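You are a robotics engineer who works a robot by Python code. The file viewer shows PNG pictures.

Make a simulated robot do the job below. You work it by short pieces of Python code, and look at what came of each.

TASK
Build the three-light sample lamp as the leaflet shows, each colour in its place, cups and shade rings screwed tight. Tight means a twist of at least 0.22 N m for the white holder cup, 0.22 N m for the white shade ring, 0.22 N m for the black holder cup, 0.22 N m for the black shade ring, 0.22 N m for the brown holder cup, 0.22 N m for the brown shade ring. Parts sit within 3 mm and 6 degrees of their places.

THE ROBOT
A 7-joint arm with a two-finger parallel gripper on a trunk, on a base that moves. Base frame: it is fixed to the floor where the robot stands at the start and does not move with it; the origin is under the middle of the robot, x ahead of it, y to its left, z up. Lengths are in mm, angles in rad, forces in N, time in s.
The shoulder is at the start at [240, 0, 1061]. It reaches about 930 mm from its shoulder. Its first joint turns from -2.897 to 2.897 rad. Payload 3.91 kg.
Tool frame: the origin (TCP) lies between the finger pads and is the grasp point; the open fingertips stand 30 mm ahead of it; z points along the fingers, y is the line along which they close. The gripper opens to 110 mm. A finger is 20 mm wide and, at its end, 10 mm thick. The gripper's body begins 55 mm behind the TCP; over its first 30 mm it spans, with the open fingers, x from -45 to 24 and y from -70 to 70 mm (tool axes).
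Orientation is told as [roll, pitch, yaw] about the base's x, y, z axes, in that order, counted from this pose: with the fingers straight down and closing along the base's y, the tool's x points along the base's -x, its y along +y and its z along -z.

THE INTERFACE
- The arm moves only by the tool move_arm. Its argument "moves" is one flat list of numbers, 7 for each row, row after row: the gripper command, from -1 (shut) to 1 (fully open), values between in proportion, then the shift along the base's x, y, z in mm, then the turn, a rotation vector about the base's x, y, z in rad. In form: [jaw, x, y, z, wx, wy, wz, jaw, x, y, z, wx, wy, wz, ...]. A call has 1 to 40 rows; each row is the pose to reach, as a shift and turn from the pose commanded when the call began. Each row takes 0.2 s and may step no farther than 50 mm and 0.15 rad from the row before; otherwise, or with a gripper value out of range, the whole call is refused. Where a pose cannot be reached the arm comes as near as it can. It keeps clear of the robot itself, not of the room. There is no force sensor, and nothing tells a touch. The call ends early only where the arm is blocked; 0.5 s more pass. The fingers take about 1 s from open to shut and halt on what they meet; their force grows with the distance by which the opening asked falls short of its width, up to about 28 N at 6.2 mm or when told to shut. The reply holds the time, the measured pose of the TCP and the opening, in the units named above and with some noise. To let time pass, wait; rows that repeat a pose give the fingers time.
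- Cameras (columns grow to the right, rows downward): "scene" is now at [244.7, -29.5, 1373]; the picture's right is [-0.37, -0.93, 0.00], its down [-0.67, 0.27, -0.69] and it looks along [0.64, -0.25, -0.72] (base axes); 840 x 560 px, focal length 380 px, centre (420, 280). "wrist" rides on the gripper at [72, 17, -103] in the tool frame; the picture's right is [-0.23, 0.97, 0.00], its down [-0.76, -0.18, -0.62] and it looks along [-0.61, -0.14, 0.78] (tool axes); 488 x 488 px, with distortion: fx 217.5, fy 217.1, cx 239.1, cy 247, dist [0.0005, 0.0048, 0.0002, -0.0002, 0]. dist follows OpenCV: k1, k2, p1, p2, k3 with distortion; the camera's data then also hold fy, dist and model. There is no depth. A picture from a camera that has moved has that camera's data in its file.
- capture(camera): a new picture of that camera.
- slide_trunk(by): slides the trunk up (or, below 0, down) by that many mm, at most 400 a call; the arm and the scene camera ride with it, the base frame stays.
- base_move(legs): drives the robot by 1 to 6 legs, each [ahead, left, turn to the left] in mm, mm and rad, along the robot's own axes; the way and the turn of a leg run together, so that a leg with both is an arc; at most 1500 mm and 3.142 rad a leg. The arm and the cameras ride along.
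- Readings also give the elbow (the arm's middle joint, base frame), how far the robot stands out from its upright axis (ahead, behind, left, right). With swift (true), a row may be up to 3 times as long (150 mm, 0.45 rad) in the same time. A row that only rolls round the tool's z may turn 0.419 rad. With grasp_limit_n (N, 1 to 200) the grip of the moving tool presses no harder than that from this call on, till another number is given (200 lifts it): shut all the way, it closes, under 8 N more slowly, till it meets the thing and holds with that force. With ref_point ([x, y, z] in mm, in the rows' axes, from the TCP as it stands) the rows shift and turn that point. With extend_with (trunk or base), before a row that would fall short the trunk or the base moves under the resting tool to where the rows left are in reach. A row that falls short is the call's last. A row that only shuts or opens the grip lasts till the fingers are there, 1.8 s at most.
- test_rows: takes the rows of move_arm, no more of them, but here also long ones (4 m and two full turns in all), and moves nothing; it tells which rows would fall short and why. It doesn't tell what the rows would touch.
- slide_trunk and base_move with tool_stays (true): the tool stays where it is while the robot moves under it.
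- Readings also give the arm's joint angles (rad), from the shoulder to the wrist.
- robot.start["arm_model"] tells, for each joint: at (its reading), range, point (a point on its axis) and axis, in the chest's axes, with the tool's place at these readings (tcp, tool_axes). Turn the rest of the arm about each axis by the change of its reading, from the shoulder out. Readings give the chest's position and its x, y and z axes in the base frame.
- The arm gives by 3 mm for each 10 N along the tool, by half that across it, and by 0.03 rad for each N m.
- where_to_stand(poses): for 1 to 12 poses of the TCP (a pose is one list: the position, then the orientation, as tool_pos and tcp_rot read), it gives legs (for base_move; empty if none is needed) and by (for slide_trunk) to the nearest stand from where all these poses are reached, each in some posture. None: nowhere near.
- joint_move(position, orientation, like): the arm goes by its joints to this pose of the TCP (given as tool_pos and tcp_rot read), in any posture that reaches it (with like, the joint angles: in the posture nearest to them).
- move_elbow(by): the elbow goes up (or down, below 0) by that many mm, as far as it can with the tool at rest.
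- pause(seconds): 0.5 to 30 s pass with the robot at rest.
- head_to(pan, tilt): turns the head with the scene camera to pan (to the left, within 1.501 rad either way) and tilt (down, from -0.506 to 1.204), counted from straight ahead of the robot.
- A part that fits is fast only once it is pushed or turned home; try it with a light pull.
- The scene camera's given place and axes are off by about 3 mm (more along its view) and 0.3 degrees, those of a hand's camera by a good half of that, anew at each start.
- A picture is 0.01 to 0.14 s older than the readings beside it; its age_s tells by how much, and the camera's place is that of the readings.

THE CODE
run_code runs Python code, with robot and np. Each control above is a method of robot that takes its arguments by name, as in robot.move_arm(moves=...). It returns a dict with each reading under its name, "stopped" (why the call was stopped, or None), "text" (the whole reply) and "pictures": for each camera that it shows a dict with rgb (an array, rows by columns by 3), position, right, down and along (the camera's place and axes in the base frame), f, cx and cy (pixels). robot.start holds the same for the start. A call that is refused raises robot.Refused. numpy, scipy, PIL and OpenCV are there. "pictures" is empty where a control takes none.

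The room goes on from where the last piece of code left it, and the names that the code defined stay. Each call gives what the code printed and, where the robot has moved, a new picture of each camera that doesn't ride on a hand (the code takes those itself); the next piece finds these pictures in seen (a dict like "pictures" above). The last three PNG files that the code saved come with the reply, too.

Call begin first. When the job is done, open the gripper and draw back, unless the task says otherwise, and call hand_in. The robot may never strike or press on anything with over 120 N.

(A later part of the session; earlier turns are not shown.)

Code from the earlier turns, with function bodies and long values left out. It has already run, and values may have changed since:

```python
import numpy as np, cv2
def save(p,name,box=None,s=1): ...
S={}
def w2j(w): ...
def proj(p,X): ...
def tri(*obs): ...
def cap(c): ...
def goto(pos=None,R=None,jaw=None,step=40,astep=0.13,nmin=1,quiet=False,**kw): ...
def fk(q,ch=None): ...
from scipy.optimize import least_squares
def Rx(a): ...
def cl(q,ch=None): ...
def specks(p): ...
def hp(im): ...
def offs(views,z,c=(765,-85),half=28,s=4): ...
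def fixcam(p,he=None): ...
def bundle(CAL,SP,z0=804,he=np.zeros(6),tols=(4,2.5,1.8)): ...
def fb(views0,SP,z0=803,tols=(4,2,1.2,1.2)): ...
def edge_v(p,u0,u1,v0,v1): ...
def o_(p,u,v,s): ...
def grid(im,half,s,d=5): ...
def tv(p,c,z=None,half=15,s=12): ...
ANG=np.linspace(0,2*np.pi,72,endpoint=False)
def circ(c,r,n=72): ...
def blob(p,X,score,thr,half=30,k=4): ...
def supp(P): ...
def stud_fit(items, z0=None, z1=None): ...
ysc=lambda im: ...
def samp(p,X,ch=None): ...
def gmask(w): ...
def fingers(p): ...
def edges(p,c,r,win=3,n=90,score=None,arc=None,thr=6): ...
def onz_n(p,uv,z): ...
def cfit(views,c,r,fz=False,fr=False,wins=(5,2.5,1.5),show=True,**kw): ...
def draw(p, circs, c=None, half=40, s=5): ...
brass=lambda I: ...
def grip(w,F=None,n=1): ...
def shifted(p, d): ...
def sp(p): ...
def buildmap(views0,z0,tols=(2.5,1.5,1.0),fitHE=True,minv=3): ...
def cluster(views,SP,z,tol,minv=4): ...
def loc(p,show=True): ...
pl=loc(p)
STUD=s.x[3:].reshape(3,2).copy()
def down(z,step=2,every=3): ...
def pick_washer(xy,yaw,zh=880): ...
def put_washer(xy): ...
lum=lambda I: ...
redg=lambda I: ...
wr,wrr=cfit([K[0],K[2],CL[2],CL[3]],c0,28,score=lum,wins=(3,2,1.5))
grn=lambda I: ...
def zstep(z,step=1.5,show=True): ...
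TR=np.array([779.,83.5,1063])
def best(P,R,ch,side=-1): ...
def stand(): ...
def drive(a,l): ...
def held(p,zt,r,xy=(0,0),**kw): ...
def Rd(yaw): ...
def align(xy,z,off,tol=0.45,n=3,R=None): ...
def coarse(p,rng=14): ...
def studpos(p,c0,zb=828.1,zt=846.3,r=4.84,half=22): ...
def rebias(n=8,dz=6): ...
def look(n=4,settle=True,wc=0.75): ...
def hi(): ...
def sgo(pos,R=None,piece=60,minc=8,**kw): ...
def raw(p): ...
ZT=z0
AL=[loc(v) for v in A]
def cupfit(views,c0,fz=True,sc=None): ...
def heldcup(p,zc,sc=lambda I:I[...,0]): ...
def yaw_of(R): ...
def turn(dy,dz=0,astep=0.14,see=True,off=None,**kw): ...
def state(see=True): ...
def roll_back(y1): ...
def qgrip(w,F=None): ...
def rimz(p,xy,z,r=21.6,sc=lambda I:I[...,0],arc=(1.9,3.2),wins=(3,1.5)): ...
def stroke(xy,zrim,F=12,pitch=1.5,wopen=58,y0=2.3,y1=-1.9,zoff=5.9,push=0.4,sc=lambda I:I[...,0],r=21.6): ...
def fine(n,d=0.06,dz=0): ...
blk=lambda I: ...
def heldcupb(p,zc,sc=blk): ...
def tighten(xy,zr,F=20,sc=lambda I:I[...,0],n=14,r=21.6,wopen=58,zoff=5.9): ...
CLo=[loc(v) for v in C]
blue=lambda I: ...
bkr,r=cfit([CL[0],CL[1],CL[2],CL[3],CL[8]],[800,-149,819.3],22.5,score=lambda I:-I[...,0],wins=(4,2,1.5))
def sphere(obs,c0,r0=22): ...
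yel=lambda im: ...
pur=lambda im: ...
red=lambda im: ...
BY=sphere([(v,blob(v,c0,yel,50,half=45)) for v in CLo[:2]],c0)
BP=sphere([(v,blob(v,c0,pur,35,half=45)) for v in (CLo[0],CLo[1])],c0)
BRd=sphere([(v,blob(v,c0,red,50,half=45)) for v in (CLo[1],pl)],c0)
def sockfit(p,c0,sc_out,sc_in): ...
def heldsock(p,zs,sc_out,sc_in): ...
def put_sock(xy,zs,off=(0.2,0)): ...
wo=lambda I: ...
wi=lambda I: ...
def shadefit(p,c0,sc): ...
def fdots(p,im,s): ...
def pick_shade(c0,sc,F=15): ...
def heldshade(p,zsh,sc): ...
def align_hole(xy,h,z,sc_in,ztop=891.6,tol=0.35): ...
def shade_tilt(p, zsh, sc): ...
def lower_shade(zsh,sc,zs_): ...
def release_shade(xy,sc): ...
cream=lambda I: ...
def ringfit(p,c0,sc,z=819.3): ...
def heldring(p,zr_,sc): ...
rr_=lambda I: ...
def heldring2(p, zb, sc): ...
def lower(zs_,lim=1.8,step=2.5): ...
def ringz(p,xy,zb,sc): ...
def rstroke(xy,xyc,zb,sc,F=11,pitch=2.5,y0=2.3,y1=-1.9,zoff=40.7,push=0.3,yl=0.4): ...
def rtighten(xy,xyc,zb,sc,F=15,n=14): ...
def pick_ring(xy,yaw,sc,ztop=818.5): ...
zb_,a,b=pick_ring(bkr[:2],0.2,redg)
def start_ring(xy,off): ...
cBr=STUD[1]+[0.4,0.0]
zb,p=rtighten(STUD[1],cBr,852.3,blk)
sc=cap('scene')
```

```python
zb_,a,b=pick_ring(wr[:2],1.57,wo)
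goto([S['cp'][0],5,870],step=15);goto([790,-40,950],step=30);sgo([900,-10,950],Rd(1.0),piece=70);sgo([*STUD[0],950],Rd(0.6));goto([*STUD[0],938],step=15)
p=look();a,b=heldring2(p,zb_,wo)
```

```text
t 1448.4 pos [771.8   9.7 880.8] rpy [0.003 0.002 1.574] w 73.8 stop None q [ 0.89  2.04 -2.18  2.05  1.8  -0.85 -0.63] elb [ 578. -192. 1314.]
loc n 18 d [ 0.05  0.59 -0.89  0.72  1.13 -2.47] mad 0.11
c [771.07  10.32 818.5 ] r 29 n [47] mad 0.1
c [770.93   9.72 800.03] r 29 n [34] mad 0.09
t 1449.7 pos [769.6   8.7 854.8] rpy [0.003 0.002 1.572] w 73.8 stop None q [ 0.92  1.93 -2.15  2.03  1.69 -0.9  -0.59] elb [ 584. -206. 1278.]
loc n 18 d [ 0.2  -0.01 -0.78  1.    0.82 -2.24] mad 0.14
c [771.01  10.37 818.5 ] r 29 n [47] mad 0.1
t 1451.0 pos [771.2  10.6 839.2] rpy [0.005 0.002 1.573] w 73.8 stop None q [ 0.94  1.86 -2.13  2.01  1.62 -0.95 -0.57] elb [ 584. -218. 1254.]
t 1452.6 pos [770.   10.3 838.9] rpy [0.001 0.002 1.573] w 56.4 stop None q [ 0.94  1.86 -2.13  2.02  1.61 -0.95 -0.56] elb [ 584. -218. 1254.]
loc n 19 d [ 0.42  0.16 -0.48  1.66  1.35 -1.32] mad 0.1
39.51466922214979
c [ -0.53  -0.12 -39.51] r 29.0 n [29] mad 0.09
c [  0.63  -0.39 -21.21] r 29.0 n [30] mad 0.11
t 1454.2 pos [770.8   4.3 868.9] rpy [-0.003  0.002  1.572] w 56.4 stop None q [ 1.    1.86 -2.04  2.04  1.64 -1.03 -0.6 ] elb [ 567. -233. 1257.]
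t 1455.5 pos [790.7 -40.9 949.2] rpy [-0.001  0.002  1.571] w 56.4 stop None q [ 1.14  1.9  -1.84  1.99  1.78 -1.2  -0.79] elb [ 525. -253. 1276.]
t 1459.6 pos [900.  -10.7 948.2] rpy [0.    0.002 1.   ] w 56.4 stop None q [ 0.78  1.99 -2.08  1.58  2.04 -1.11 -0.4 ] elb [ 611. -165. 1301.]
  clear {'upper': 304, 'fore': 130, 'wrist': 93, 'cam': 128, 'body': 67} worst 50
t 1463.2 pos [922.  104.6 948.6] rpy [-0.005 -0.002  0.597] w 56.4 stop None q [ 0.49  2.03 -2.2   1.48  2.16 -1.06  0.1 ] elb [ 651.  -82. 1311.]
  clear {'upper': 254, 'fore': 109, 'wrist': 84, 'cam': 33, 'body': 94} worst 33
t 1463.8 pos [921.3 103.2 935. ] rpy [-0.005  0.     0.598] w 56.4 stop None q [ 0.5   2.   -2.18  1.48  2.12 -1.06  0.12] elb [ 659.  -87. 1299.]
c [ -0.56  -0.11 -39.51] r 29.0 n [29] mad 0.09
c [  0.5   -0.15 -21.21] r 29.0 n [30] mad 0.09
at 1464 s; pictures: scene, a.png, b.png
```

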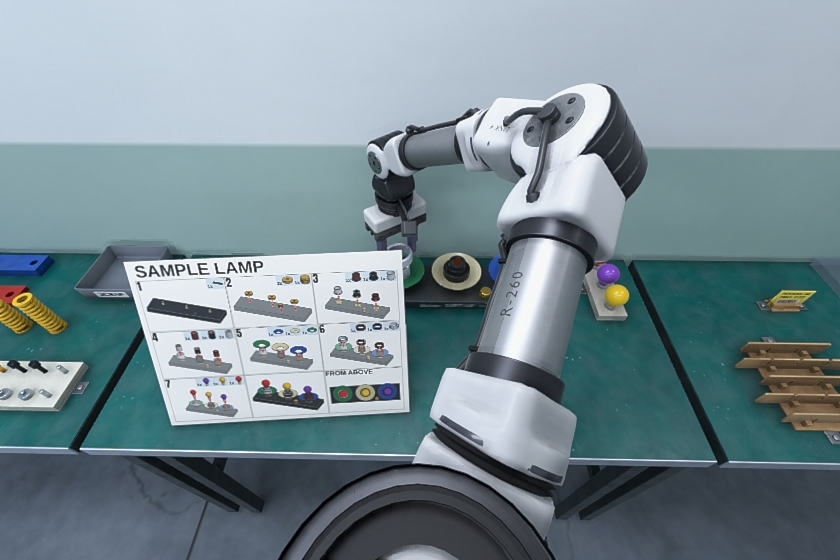

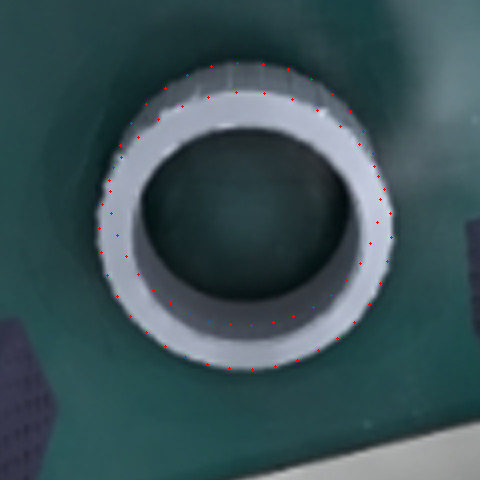

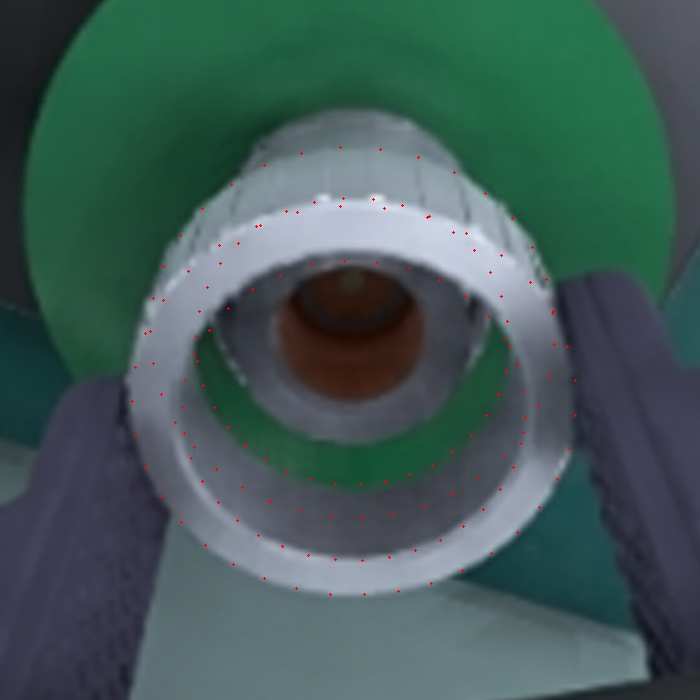

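```python
start_ring(STUD[0],[0.0,-0.1])
cWr=STUD[0]+[0.3,0.2]
zb=858.5
for i in range(6):
    zb,slip=rstroke(STUD[0],cWr,zb,wo)
    if slip:print('slip');break
```

```text
loc n 15 d [-0.1   0.46 -0.9   0.47 -1.41 -0.7 ] mad 0.08
err [ 0.24 -0.49] tip z 884.1 tilt [-0.003 -0.003]
cmd 920 read lag [ 0.   0.7 -1. ] seen lag [-0.4  0.5 -0.6] rpy [-0.003  0.     0.599] w 56.4 
cmd 916 read lag [-0.   0.5 -0.2] seen lag [-0.3  0.7 -0.4] rpy [-0.003  0.     0.599] w 56.4 
cmd 908 read lag [-0.2 -0.1 -0.8] seen lag [-0.2 -0.1 -0.4] rpy [-0.003  0.     0.599] w 56.4 
cmd 902 read lag [-0.6 -0.5 -1. ] seen lag [-0.1  0.1 -0.1] rpy [-0.003  0.     0.599] w 56.4 
cmd 899.5 read lag [-0.1 -1.  -0.1] seen lag [0.  0.4 0.2] rpy [-0.003 -0.002  0.599] w 56.0 
cmd 897 read lag [-0.2 -1.1  2.4] seen lag [0.1 0.3 3. ] rpy [-0.003 -0.003  0.599] w 55.6 
contact foot 860.0
yaw -0.23 cmd z 896.8 read z 899.0 lag [-0.3 -1.4  2.2] rotlag [0. 0. 7.] w 55.6
yaw -1.07 cmd z 896.6 read z 898.2 lag [ 0.  -0.7  1.6] rotlag [3. 1. 7.] w 55.5
yaw -1.90 cmd z 896.4 read z 897.9 lag [-0.3 -0.6  1.5] rotlag [ 4. -0.  3.] w 55.5
yaw -1.90 cmd z 901.3 read z 897.9 lag [-0.3 -0.6 -3.4] rotlag [ 4. -0.  3.] w 55.5
pull moved 0.0
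ring foot z 859.70 (expected 858.50) clear 49
yaw 2.30 cmd z 899.8 read z 898.2 lag [-0.2 -1.9 -1.6] rotlag [-2. -3.  3.] w 56.1
yaw 0.90 cmd z 898.9 read z 899.1 lag [-0.5 -0.4  0.2] rotlag [-3.  4.  0.] w 56.1
yaw -0.50 cmd z 898.4 read z 896.3 lag [-0.8  0.7 -2.1] rotlag [ 1.  3. -0.] w 55.9
yaw -1.90 cmd z 897.8 read z 895.8 lag [-0.5  0.6 -2. ] rotlag [4. 4. 3.] w 55.9
ring foot z 858.42 (expected 857.43) clear 49
yaw 2.30 cmd z 898.6 read z 895.8 lag [ 0.4 -1.2 -2.8] rotlag [-4. -2.  1.] w 55.9
yaw 0.90 cmd z 897.8 read z 897.7 lag [-2.2  0.4 -0.1] rotlag [-5.  2. -4.] w 55.9
yaw -0.50 cmd z 897.2 read z 896.0 lag [-1.6 -0.2 -1.2] rotlag [ 3.  7. -4.] w 55.9
yaw -1.90 cmd z 896.7 read z 894.7 lag [-1.1  0.5 -2. ] rotlag [8. 4. 2.] w 55.9
ring foot z 856.39 (expected 856.25) clear 51
yaw 2.30 cmd z 897.0 read z 896.9 lag [ 0.4 -1.  -0.1] rotlag [-4. -3.  5.] w 55.9
yaw 0.90 cmd z 896.2 read z 896.3 lag [-1.5 -0.1  0.1] rotlag [-3.  2. -1.] w 55.9
yaw -0.50 cmd z 895.6 read z 895.0 lag [-0.1  0.4 -0.6] rotlag [ 1.  3. -3.] w 55.9
yaw -1.90 cmd z 895.1 read z 895.1 lag [-0.8  1.2  0. ] rotlag [7. 4. 5.] w 55.9
ring foot z 855.34 (expected 854.65) clear 51
yaw 2.30 cmd z 895.7 read z 893.1 lag [-0.2 -0.7 -2.6] rotlag [-3. -3.  0.] w 55.6
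yaw 0.90 cmd z 894.8 read z 893.6 lag [-0.7 -0.8 -1.2] rotlag [-4.  5.  3.] w 55.6
yaw -0.50 cmd z 894.3 read z 893.5 lag [-0.3  0.8 -0.8] rotlag [2. 7. 2.] w 55.6
yaw -1.90 cmd z 893.7 read z 893.0 lag [ 0.2  0.8 -0.7] rotlag [ 5.  3. 14.] w 56.1
slip
at 1554 s; pictures: scene, b.png
```

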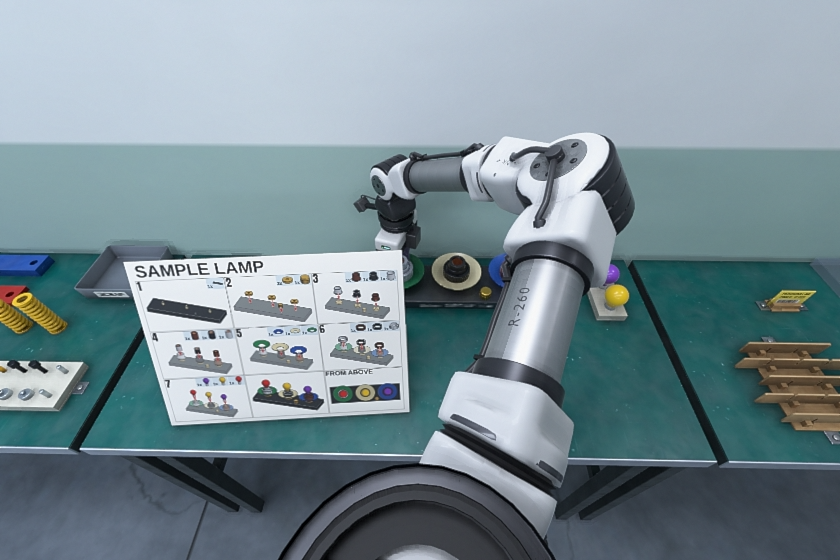

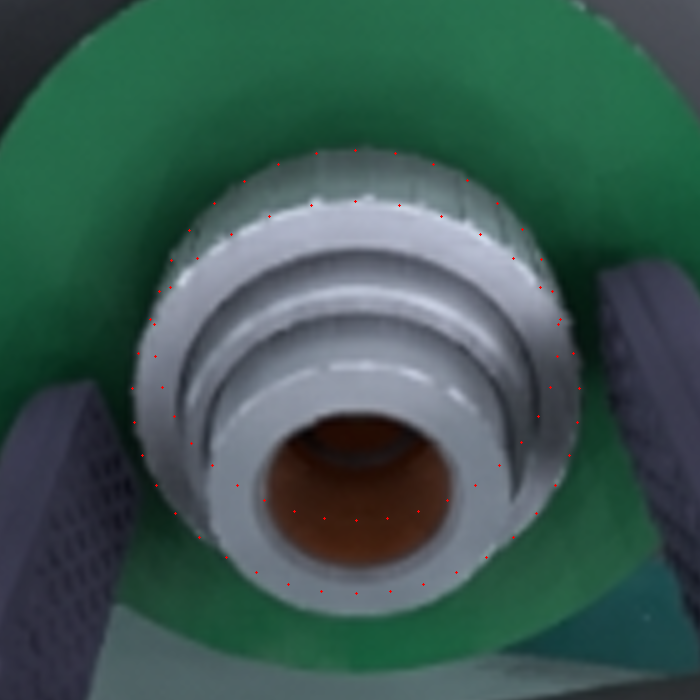

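```python
zb,slip=rstroke(STUD[0],cWr,852.6,wo);print(slip)
zb,p=rtighten(STUD[0],cWr,852.4,wo)
goto([*S['cp'][:2],945],step=25);sgo([900,-60,960],Rd(0.2),piece=80)
pR=loc(look());save(pR['rgb'][:320],'a.png',s=2.5)
```

```text
ring foot z 853.98 (expected 852.60) clear 52
yaw 2.30 cmd z 894.0 read z 891.7 lag [-0.2 -0.4 -2.3] rotlag [-2. -1.  2.] w 55.7
yaw 0.90 cmd z 893.1 read z 892.7 lag [-0.3  1.1 -0.4] rotlag [-2.  2.  9.] w 56.5
yaw -0.50 cmd z 892.6 read z 891.3 lag [-0.4  0.5 -1.3] rotlag [2. 1. 3.] w 57.0
yaw -1.90 cmd z 892.0 read z 890.9 lag [-1.2 -0.2 -1.1] rotlag [4. 4. 6.] w 57.0
True
foot 853.7
lag [4. 3. 3. 3. 2.]
w   [66.9 66.9 66.9 66.9 66.9]
lag [14. 12.  6.  9. 17. 24. 22.  9. 13. 15. 15. 12. 13.  4.]
w   [57.6 57.3 56.3 56.1 55.5 56.3 56.5 56.7 57.4 57.4 57.2 57.  56.7 55.5]
yaw -0.24 cmd z 894.4 read z 892.7 lag [-0.4 -0.4 -1.7] rotlag [-1.  2.  4.] w 67.0
foot 853.7 lag over free 16.8
t 1597.7 pos [922.1 101.8 944.3] rpy [-0.002  0.001  0.403] w 67.0 stop None q [ 0.61  1.8  -1.89  1.48  1.84 -1.28  0.41] elb [ 658. -125. 1241.]
t 1602.6 pos [900.4 -59.4 959.4] rpy [-0.002  0.     0.199] w 67.0 stop None q [ 0.79  2.09 -2.22  1.55  2.2  -1.03  0.22] elb [ 596. -163. 1330.]
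  clear {'upper': 318, 'fore': 164, 'wrist': 127, 'cam': 109, 'body': 112} worst 36
loc n 17 d [-0.28 -0.34 -1.07 -0.47 -1.2   0.58] mad 0.13
at 1603 s; pictures: scene, b.png, a.png
```

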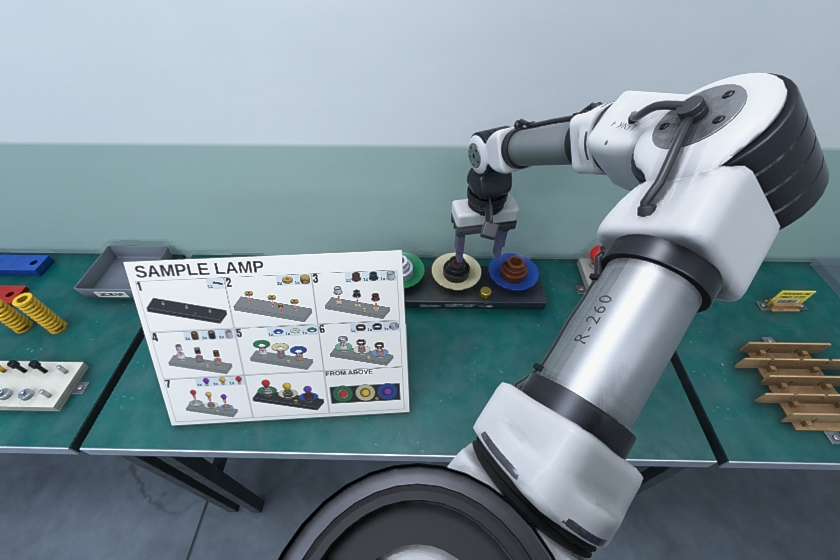

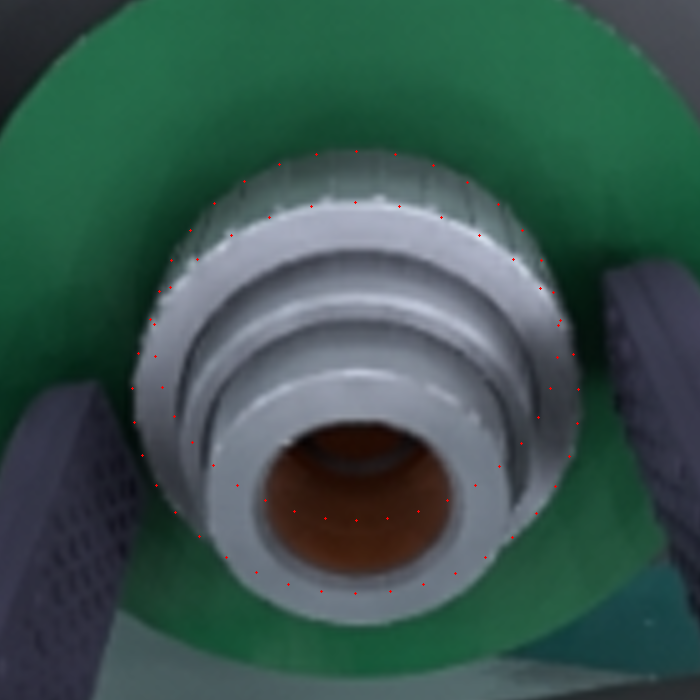

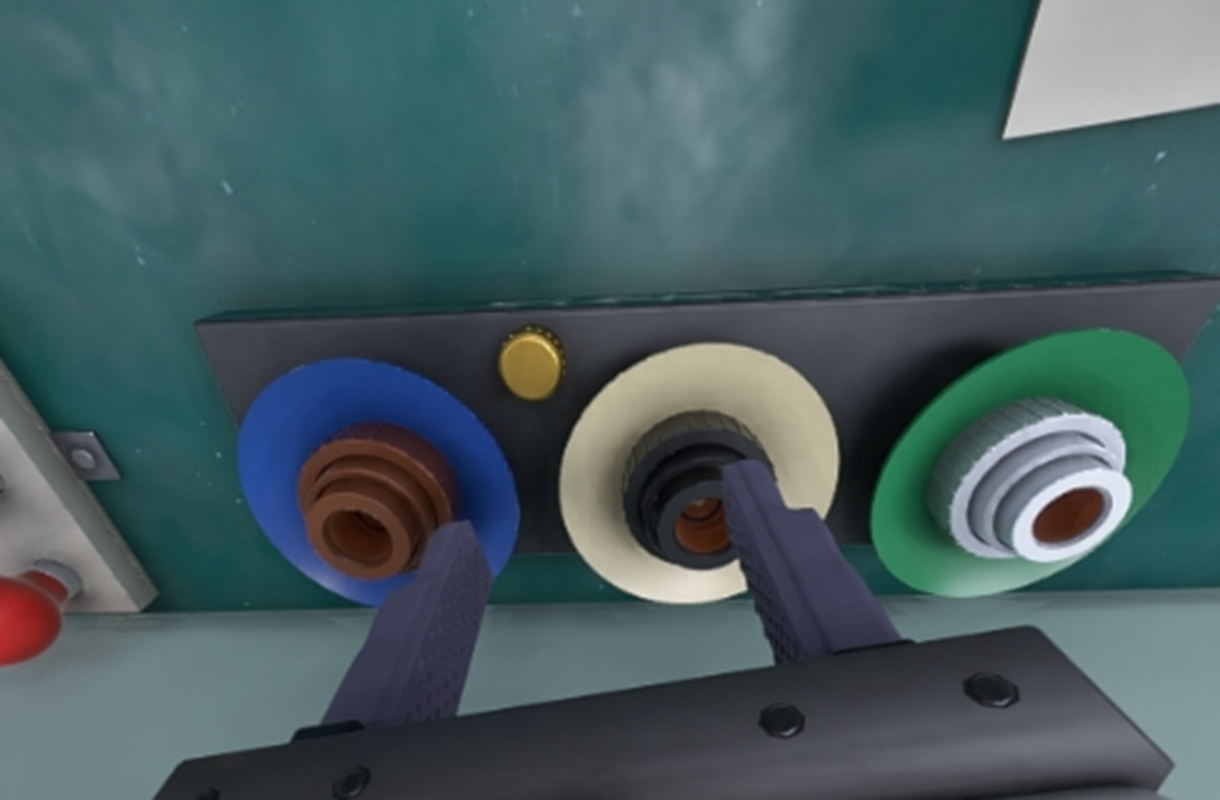

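```python
goto([850,-100,1000],Rd(0.0))
drive(130,-110)
goto([860,-355,960],Rd(0),jaw=w2j(62));hi();rebias(8)
U=[]
p=look();print(coarse(p));U.append(loc(p))
goto([BY[0],BY[1],925]);U.append(loc(look()))
goto([BY[0],BY[1]+20,925],Rd(-1.3));U.append(loc(look()))
save(np.vstack([np.hstack([U[0]['rgb'][:300],U[1]['rgb'][:300]]),np.hstack([U[2]['rgb'][:300],U[2]['rgb'][:300]*0])]),'a.png',s=1.8)
```

```text
t 1604.0 pos [ 850.  -100.9 1000.5] rpy [-0.002  0.006  0.003] w 67.0 stop None q [ 1.06  2.08 -1.96  1.71  2.06 -1.17  0.46] elb [ 535. -221. 1330.]
stand (array([ 123.151, -110.796]), -0.006500000000000006) None
t 1606.7 pos [ 865.2 -264.5  999.2] rpy [-0.003  0.007 -0.018] w 67.0 stop None q [ 1.06  2.08 -1.96  1.71  2.06 -1.17  0.45] elb [ 549. -380. 1331.]
t 1608.3 pos [ 860.1 -354.8  962.3] rpy [-0.001 -0.001 -0.002] w 62.1 stop None q [ 1.21  1.86 -1.86  1.6   1.86 -1.28  0.3 ] elb [ 519. -426. 1261.]
bias [-0.43  0.46  1.77] sd [0.72 0.64 0.59] [-0.001 -0.002 -0.001]
(array([-0.618,  0.097]), np.int64(10))
loc n 10 d [-0.5   0.08  0.02  0.04  0.4   0.32] mad 0.06
t 1619.9 pos [ 866.1 -355.   925.6] rpy [-0.001 -0.001 -0.001] w 62.1 stop None q [ 1.13  1.9  -2.04  1.57  1.94 -1.13  0.26] elb [ 541. -411. 1273.]
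loc n 12 d [0.14 0.12 0.16 0.33 0.02 0.09] mad 0.06
t 1623.0 pos [ 865.1 -334.5  925.2] rpy [-0.002  0.    -1.299] w 62.1 stop None q [ 1.14  1.88 -1.99  1.61  1.89 -1.16  1.63] elb [ 538. -414. 1265.]
loc n 12 d [ 0.04 -0.64 -0.12 -0.6   2.6  -0.79] mad 0.08
at 1624 s; pictures: scene, a.png
```

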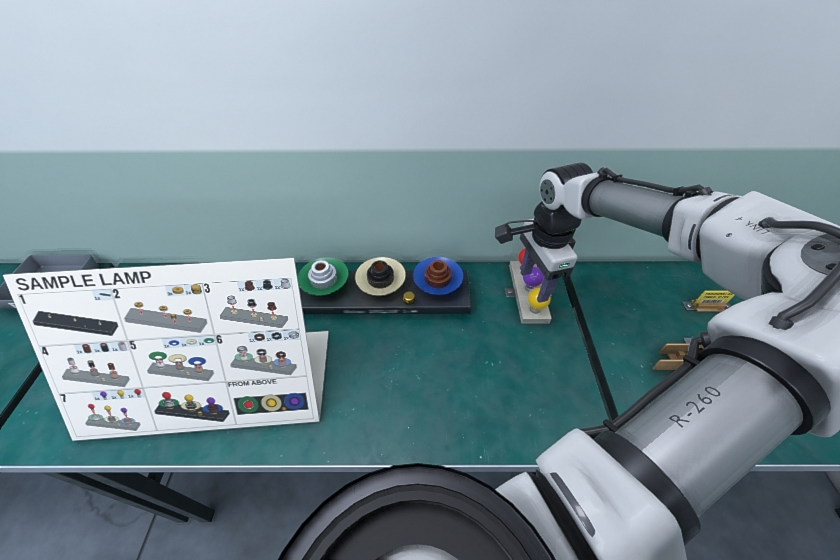

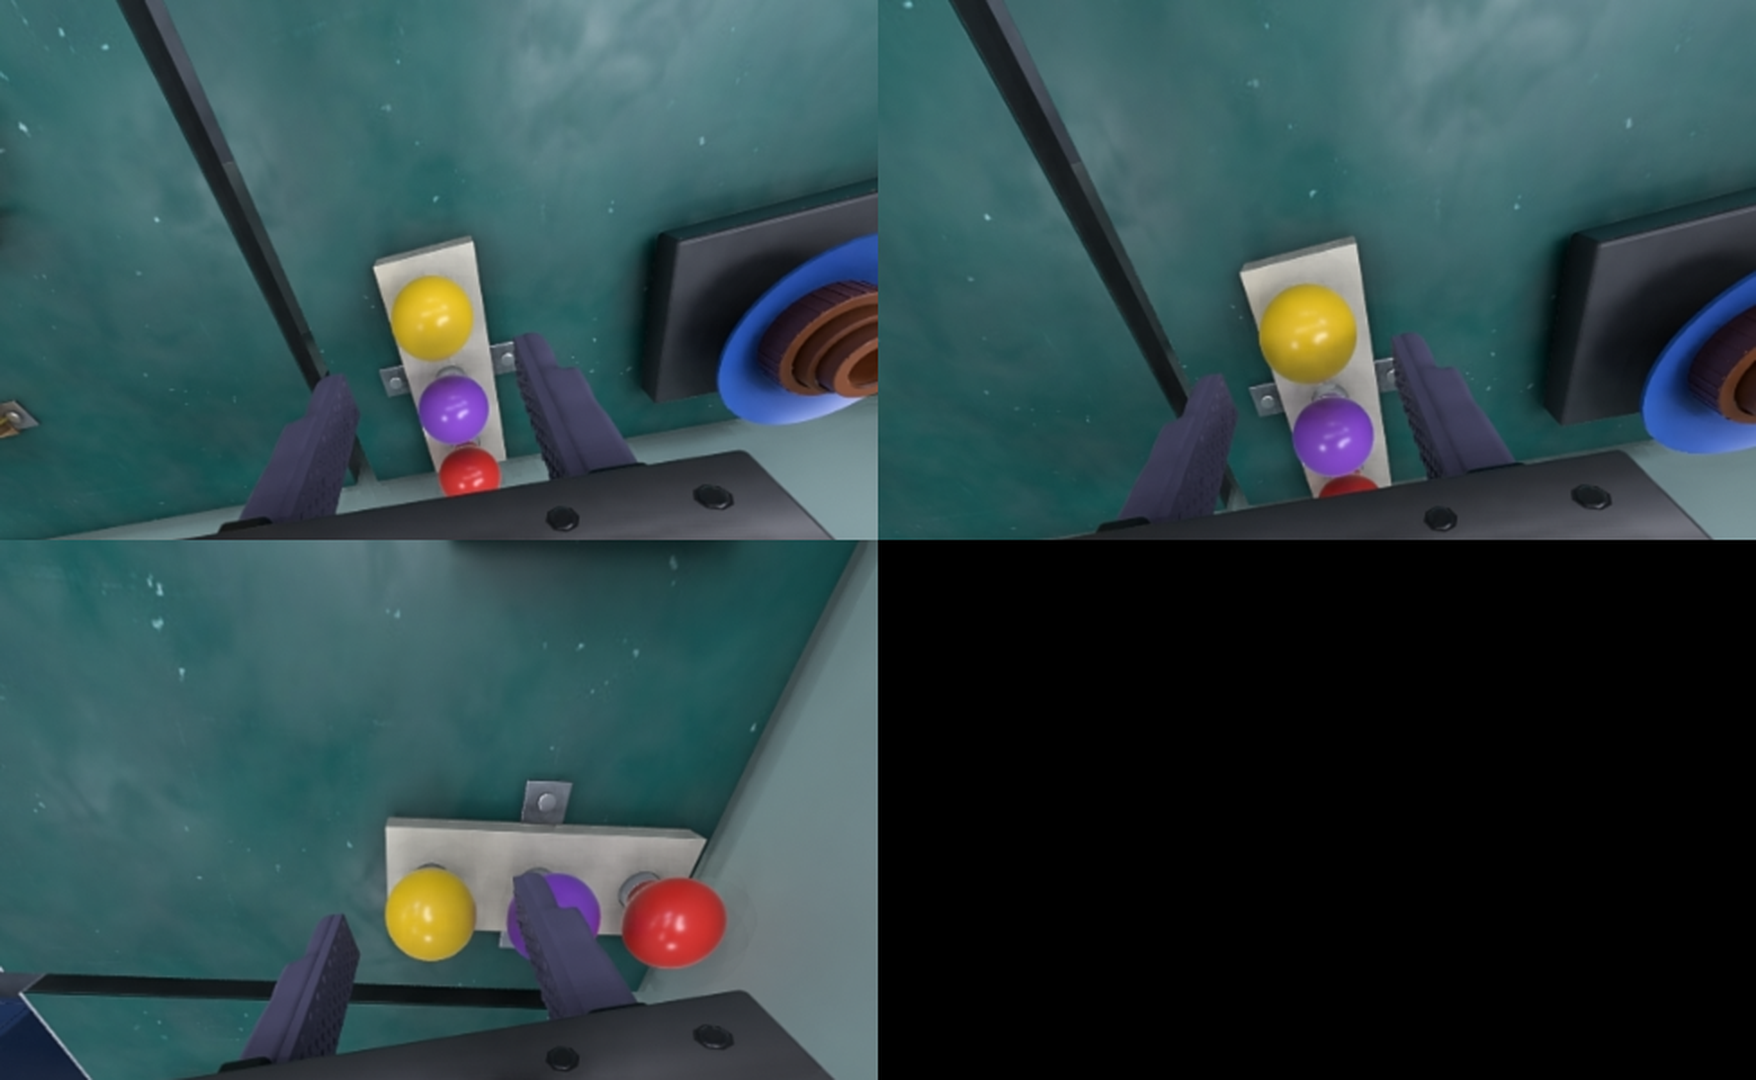

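```python
BY=sphere([(v,blob(v,BY[:3],yel,50,half=45)) for v in CLo[:2]+U],BY[:3])
BP=sphere([(v,blob(v,BP[:3],pur,30,half=45)) for v in (CLo[0],U[0],U[1],loc(look(1,False),False))[:3]],BP[:3])
BRd=sphere([(v,blob(v,BRd[:3],red,50,half=45)) for v in (CLo[1],pl,U[2])],BRd[:3])
goto([BY[0],BY[1],925],Rd(0))
p=loc(look());e=BY[:2]-p['tp'][:2];print(e)
goto([*(S['cp'][:2]+e),BY[2]+17],step=12)
p=loc(look());print('in tool',p['tR'].T@(BY[:3]-p['tp']));save(p['rgb'][100:320,100:380],'b.png',s=3)
grip(None,12,2)
zY=S['cp'][2]-BY[2]
goto([*S['cp'][:2],S['cp'][2]+6],step=3);goto([*S['cp'][:2],S['cp'][2]+44],step=10)
p=look();save(p['rgb'][100:320,100:380],'a.png',s=3)
```

```text
sphere [ 865.06 -355.81  856.17   22.26] 0.18
sphere [ 925.11 -355.55  856.84   22.51] 0.17
sphere [ 984.29 -354.87  857.23   21.58] 0.25
t 1625.9 pos [ 865.3 -355.5  924.8] rpy [0.001 0.002 0.003] w 62.1 stop None q [ 1.19  1.78 -1.89  1.57  1.79 -1.26  0.3 ] elb [ 526. -428. 1233.]
loc n 11 d [-0.42 -0.12 -0.24 -0.54  0.16  0.05] mad 0.05
[0.338 0.001]
t 1627.8 pos [ 865.6 -356.4  872.3] rpy [ 0.002  0.002 -0.003] w 62.1 stop None q [ 1.17  1.71 -1.95  1.54  1.73 -1.2   0.32] elb [ 533. -429. 1204.]
loc n 9 d [-0.45 -0.17 -0.57 -0.39 -0.29  0.64] mad 0.12
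in tool [-0.122  0.289 16.114]
t 1630.1 pos [ 865.5 -356.4  872. ] rpy [ 0.002  0.002 -0.003] w 43.0 stop None q [ 1.17  1.71 -1.95  1.54  1.73 -1.2   0.32] elb [ 533. -429. 1204.]
t 1630.9 pos [ 865.9 -355.5  879. ] rpy [ 0.002  0.002 -0.003] w 43.0 stop None q [ 1.17  1.71 -1.94  1.54  1.74 -1.21  0.32] elb [ 535. -428. 1204.]
t 1632.2 pos [ 866.6 -355.5  923.9] rpy [ 0.002  0.002 -0.003] w 43.0 stop None q [ 1.19  1.78 -1.89  1.57  1.79 -1.26  0.31] elb [ 526. -428. 1230.]
at 1633 s; pictures: scene, b.png, a.png
```

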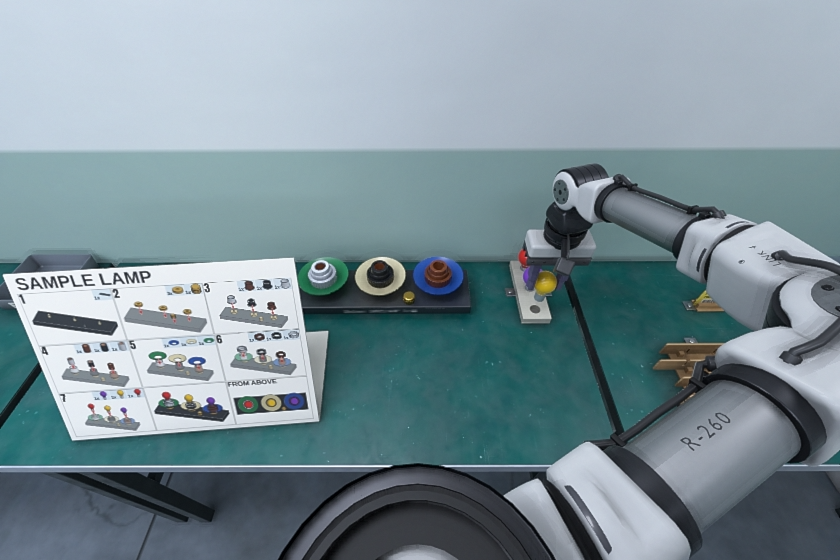

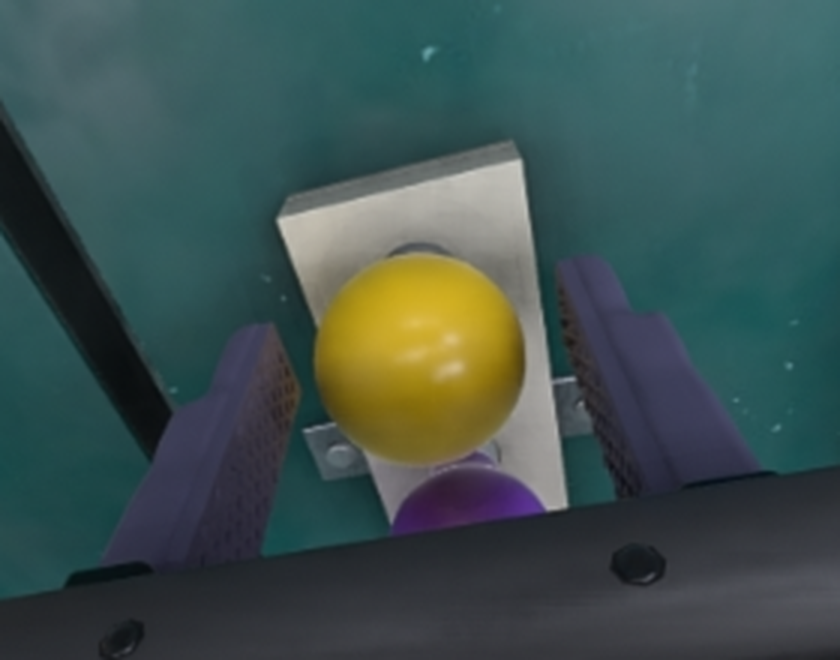

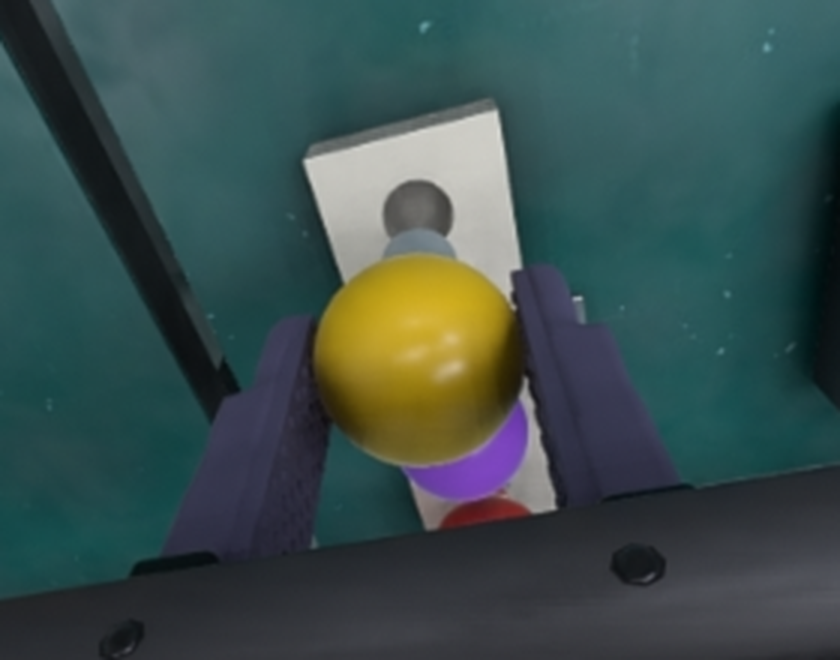

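```python
goto([865,-355,990],step=25);goto([800,-200,1180],Rd(0),step=35)
ps=[cap('scene') for i in range(4)];sc=dict(ps[0]);sc['rgb']=np.mean([x['rgb'].astype(float) for x in ps],0).round().astype(np.uint8)
Cb=S['cp']+[0,0,-16.3]
save(draw(sc,[(Cb,22.2),(Cb+[0,0,-54],10.5)],c=Cb+[0,0,-20],half=45,s=10),'a.png')
print(proj(sc,Cb),sc['position'])
p=look();save(p['rgb'][150:280,170:310],'b.png',s=6)
```

```text
t 1633.7 pos [ 863.9 -355.9  991. ] rpy [ 0.002  0.002 -0.003] w 43.0 stop None q [ 1.21  1.87 -1.82  1.57  1.88 -1.34  0.29] elb [ 518. -424. 1272.]
t 1636.0 pos [ 799.7 -199.9 1180.4] rpy [ 0.002  0.002 -0.003] w 43.0 stop None q [ 1.21  1.96 -1.29  1.83  2.03 -1.72  0.71] elb [ 516. -410. 1316.]
[[484.043 196.227]] [ 372.173 -111.436 1478.7  ]
at 1636 s; pictures: scene, a.png, b.png
```

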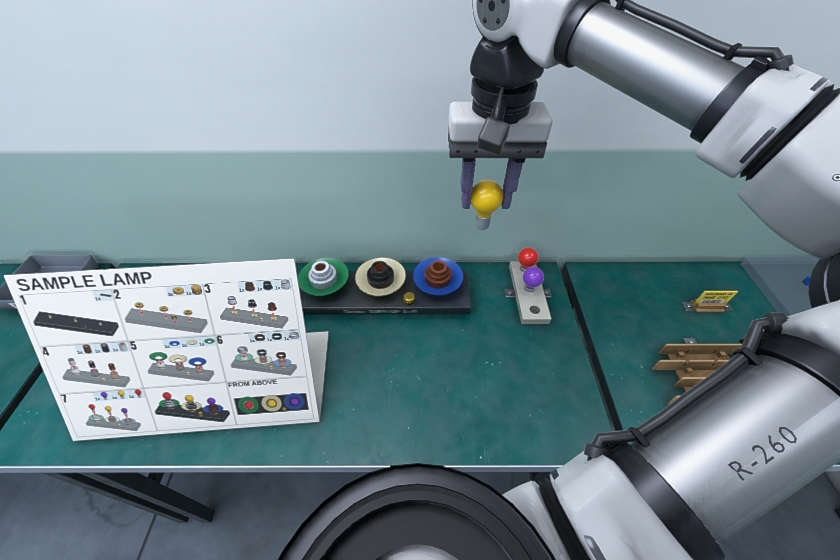

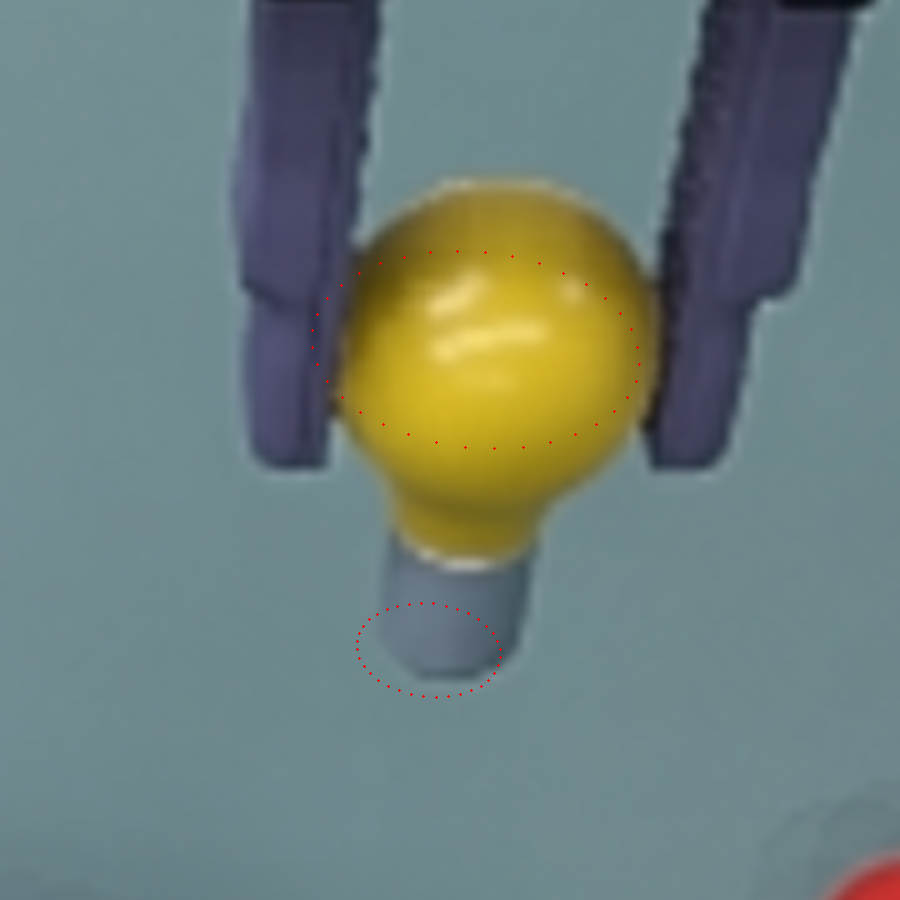

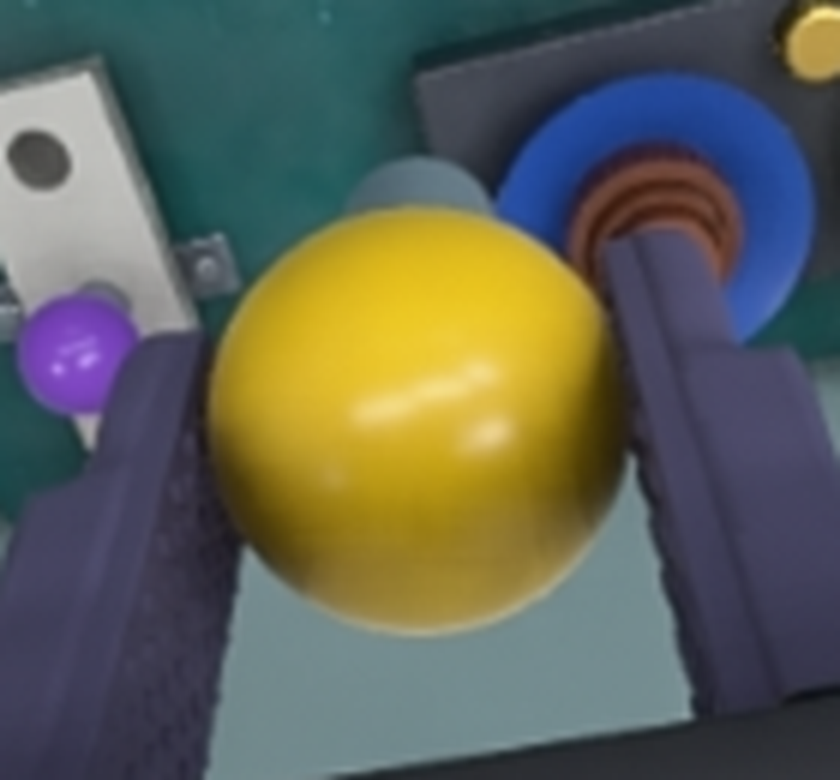

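```python
def heldbulb(p,sc,thr,zc_=16.3,xy=(0,0)):
    _,_,q=held(p,zc_,22,show=False,wins=(1.5,))
    b=blob(q,[xy[0],xy[1],-zc_],sc,thr,half=50);hh=supp(b)
    def f(x):
        c=np.array([x[0],x[1],-zc_]);d=c-q['position'];D=np.linalg.norm(d);d/=D;u=np.cross(d,[0,0,1.]);u/=np.linalg.norm(u);v=np.cross(d,u)
        rr=x[2]*np.sqrt(1-(x[2]/D)**2);cc=c-d*x[2]**2/D
        return supp(proj(q,cc+rr*(np.cos(ANG)[:,None]*u+np.sin(ANG)[:,None]*v)))-hh
    s=least_squares(f,[*xy,22.2],loss='cauchy',f_scale=.4);print('globe',s.x.round(2))
    t,r,q=held(p,zc_+52,10.3,xy=s.x[:2],arc=(0,1.1),fr=True,wins=(3,2,1.5),thr=2)
    save(draw(q,[(t,10.3)],c=[*xy,-zc_-20],half=50,s=6),'b.png');return s.x[:2],t
goto([900,-60,1020],Rd(0.1));goto([*STUD[1],1000],Rd(0.1));hi()
p=look();g,t=heldbulb(p,yel,50)
goto([*STUD[1],975],step=15)
p=look();g,t=heldbulb(p,yel,50);save(p['rgb'][:320],'a.png',s=2)
```

```text
t 1638.1 pos [ 901.   -60.6 1019.3] rpy [-0.006  0.003  0.096] w 43.0 stop None q [ 0.73  1.77 -1.62  1.64  1.77 -1.51  0.81] elb [ 653. -321. 1241.]
t 1639.0 pos [923.4 -23.1 999.8] rpy [-0.004  0.003  0.096] w 43.0 stop None q [ 0.6   1.74 -1.66  1.53  1.75 -1.49  0.82] elb [ 678. -285. 1229.]
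globe [-0.42  0.24 21.93]
c [  0.72  -0.21 -68.3 ] r 10.3 n [32] mad 0.1
t 1641.7 pos [923.2 -21.9 975.3] rpy [-0.003  0.     0.104] w 43.0 stop None q [ 0.46  2.08 -2.14  1.54  2.16 -1.1   0.67] elb [ 667. -234. 1326.]
globe [-0.39  0.11 21.95]
c [  0.72  -0.2  -68.3 ] r 10.3 n [32] mad 0.09
at 1642 s; pictures: scene, b.png, a.png
```

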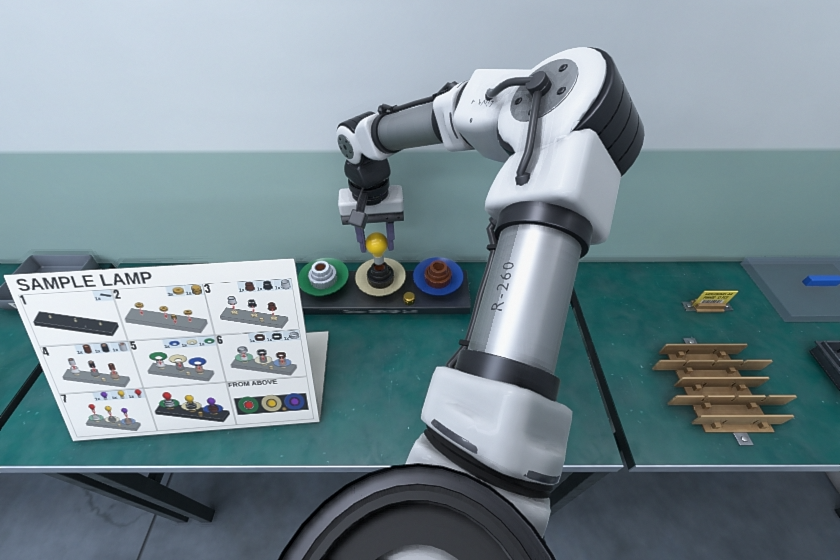

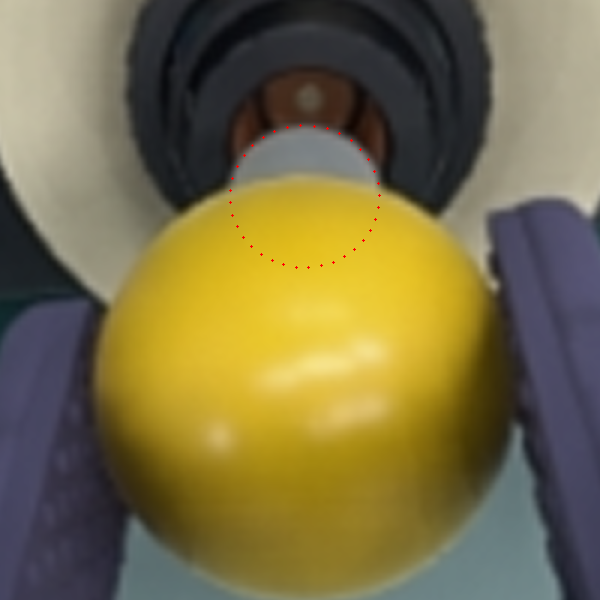

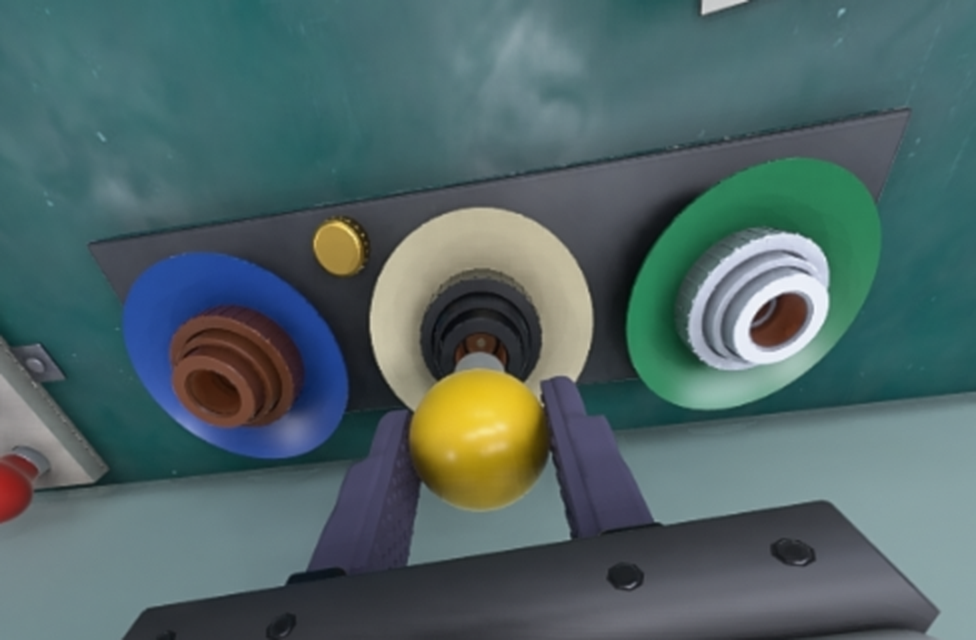

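```python
p=align(STUD[1],963.5,[0.1,-0.1,-68.3],tol=0.5)
p=lower((959,956,952,948,944,941,938,935,932))
g,t=heldbulb(p,yel,50)
```

```text
loc n 15 d [-0.36 -0.01  0.01  0.17  0.77  0.5 ] mad 0.08
err [0.44 0.37] tip z 895.2 tilt [-0.003  0.   ]
err [0.22 0.38] tip z 894.9 tilt [-0.003  0.002]
cmd 959 read lag [0.3 0.1 0.9] seen lag [-0.1 -0.2 -0.1] rpy [-0.003  0.002  0.103] w 43.0 
cmd 956 read lag [ 0.4 -0.2 -0.9] seen lag [-0.2 -0.2 -0.5] rpy [-0.003  0.002  0.103] w 43.0 
cmd 952 read lag [ 0.6  0.8 -0.4] seen lag [ 0.2 -0.3 -0.2] rpy [-0.003  0.002  0.103] w 43.0 
cmd 948 read lag [-0.2 -0.1  0.2] seen lag [ 0.3 -0.2  0.1] rpy [-0.003  0.002  0.103] w 43.0 
cmd 944 read lag [ 0.2 -0.7  1.1] seen lag [ 0.2 -0.5  0.4] rpy [-0.003  0.002  0.103] w 43.0 
cmd 941 read lag [-1.3 -2.   0.1] seen lag [ 0.1 -0.7 -0.2] rpy [-0.003  0.002  0.103] w 43.0 
cmd 938 read lag [-1.4  0.3  1.8] seen lag [-0.6 -0.2  1.2] rpy [-0.001  0.     0.103] w 43.0 
cmd 935 read lag [-1.7  0.3  4.8] seen lag [-1.  -0.   4.2] rpy [-0.001 -0.002  0.103] w 43.0 
globe [-0.51  0.17 21.89]
c [ -0.42  -0.17 -68.3 ] r 10.3 n [32] mad 0.28
at 1654 s; pictures: scene, b.png
```

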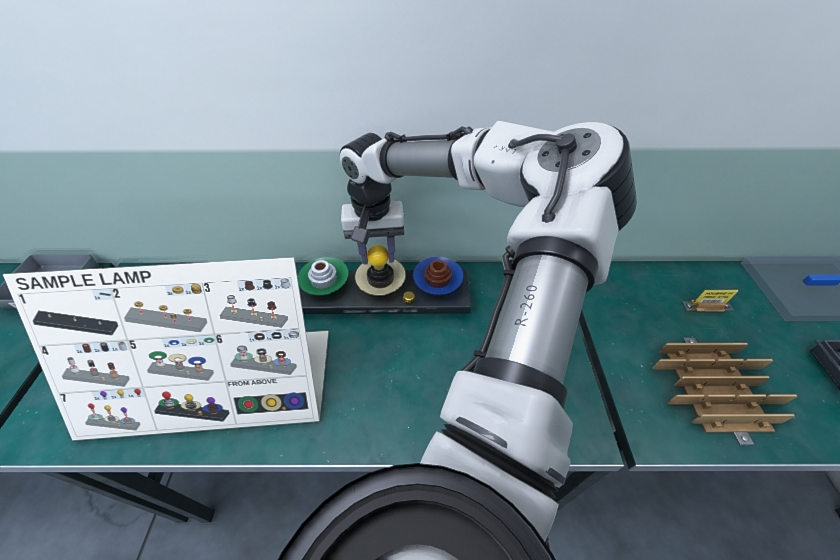

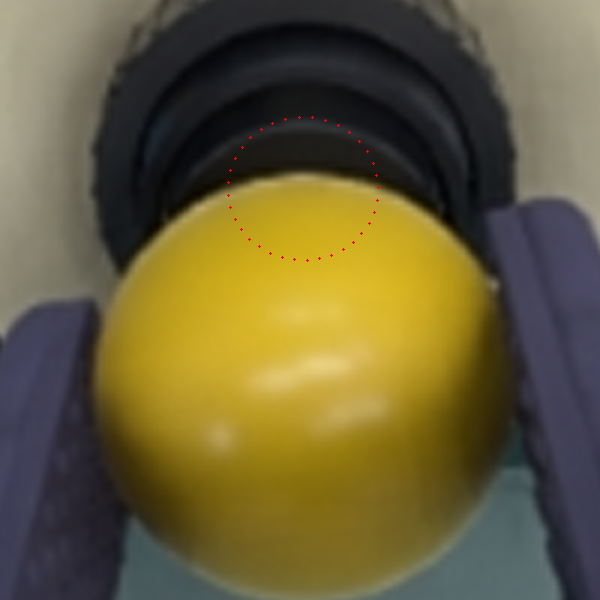

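```python
def dot(p,c0):
    b=blob(p,c0,lambda im:im[...,2],lambda sc:sc.max()-0.3*(sc.max()-np.median(sc)),half=5);return (p,*b.mean(0))
print(tri(o_(AL[0],617,261,1.8),o_(AL[1],1380-878,148,1.8),o_(AL[2],345,690-540,1.8)))
for z in(939,941,943):p=zstep(z)
```

```text
(array([856.609, 222.806, 820.253]), [0.2, 0.4, 0.2])
cmd 939 read lag [-1.6  0.2  0.8] seen lag [-0.5 -0.1  0.1] rpy [-0.002  0.005  0.103] w 43.0 
cmd 941 read lag [-1.5  0.2 -1.2] seen lag [-0.5 -0.1 -1.8] rpy [-0.002  0.005  0.103] w 43.0 
cmd 943 read lag [0.4 0.  1. ] seen lag [ 0.4 -0.4  0.2] rpy [-0.004  0.002  0.103] w 43.0
at 1658 s; pictures: scene
```

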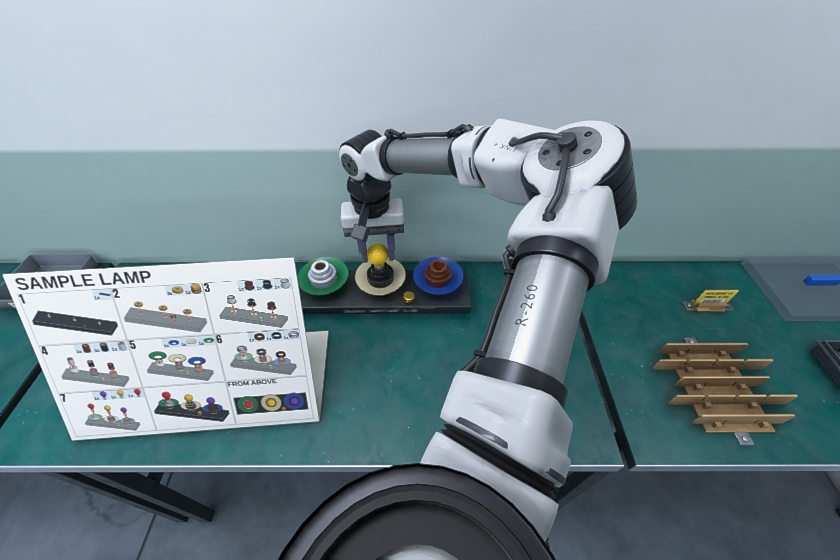

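```python
p=look();g,t=heldbulb(p,yel,50)
for z in(940,938,936):p=zstep(z)
o=fine(8,0.1)
for z in(939,940.5,941.2):p=zstep(z)
```

```text
globe [-0.54  0.12 21.94]
c [ -2.86   1.34 -68.3 ] r 10.3 n [30] mad 0.43
cmd 940 read lag [-0.1  0.3 -0.5] seen lag [ 0.1 -0.2 -0.3] rpy [-0.004  0.002  0.103] w 43.0 
cmd 938 read lag [-0.2 -0.9  0.2] seen lag [ 0.3 -0.2  0.6] rpy [-0.004  0.002  0.103] w 43.0 
cmd 936 read lag [-1.4  0.1  2.7] seen lag [-0.9 -0.1  3. ] rpy [-0.003  0.     0.104] w 43.0 
lag [ 7.  8.  9. 11.  9.  1. -2.  6.]
w   [43.  42.7 42.7 42.5 42.5 42.3 41.9 41.9]
cmd 939 read lag [-0.4 -0.6 -1.7] seen lag [ 0.3 -0.4 -1.1] rpy [-0.001 -0.    -0.7  ] w 41.8 
cmd 940.5 read lag [ 0.8 -1.   0.5] seen lag [ 0.9 -0.3  0.3] rpy [ 0.   0.  -0.7] w 41.8 
cmd 941.2 read lag [ 0.5 -1.  -0.4] seen lag [ 0.6 -0.6 -0.8] rpy [ 0.   0.  -0.7] w 41.8
at 1669 s; pictures: scene, b.png
```

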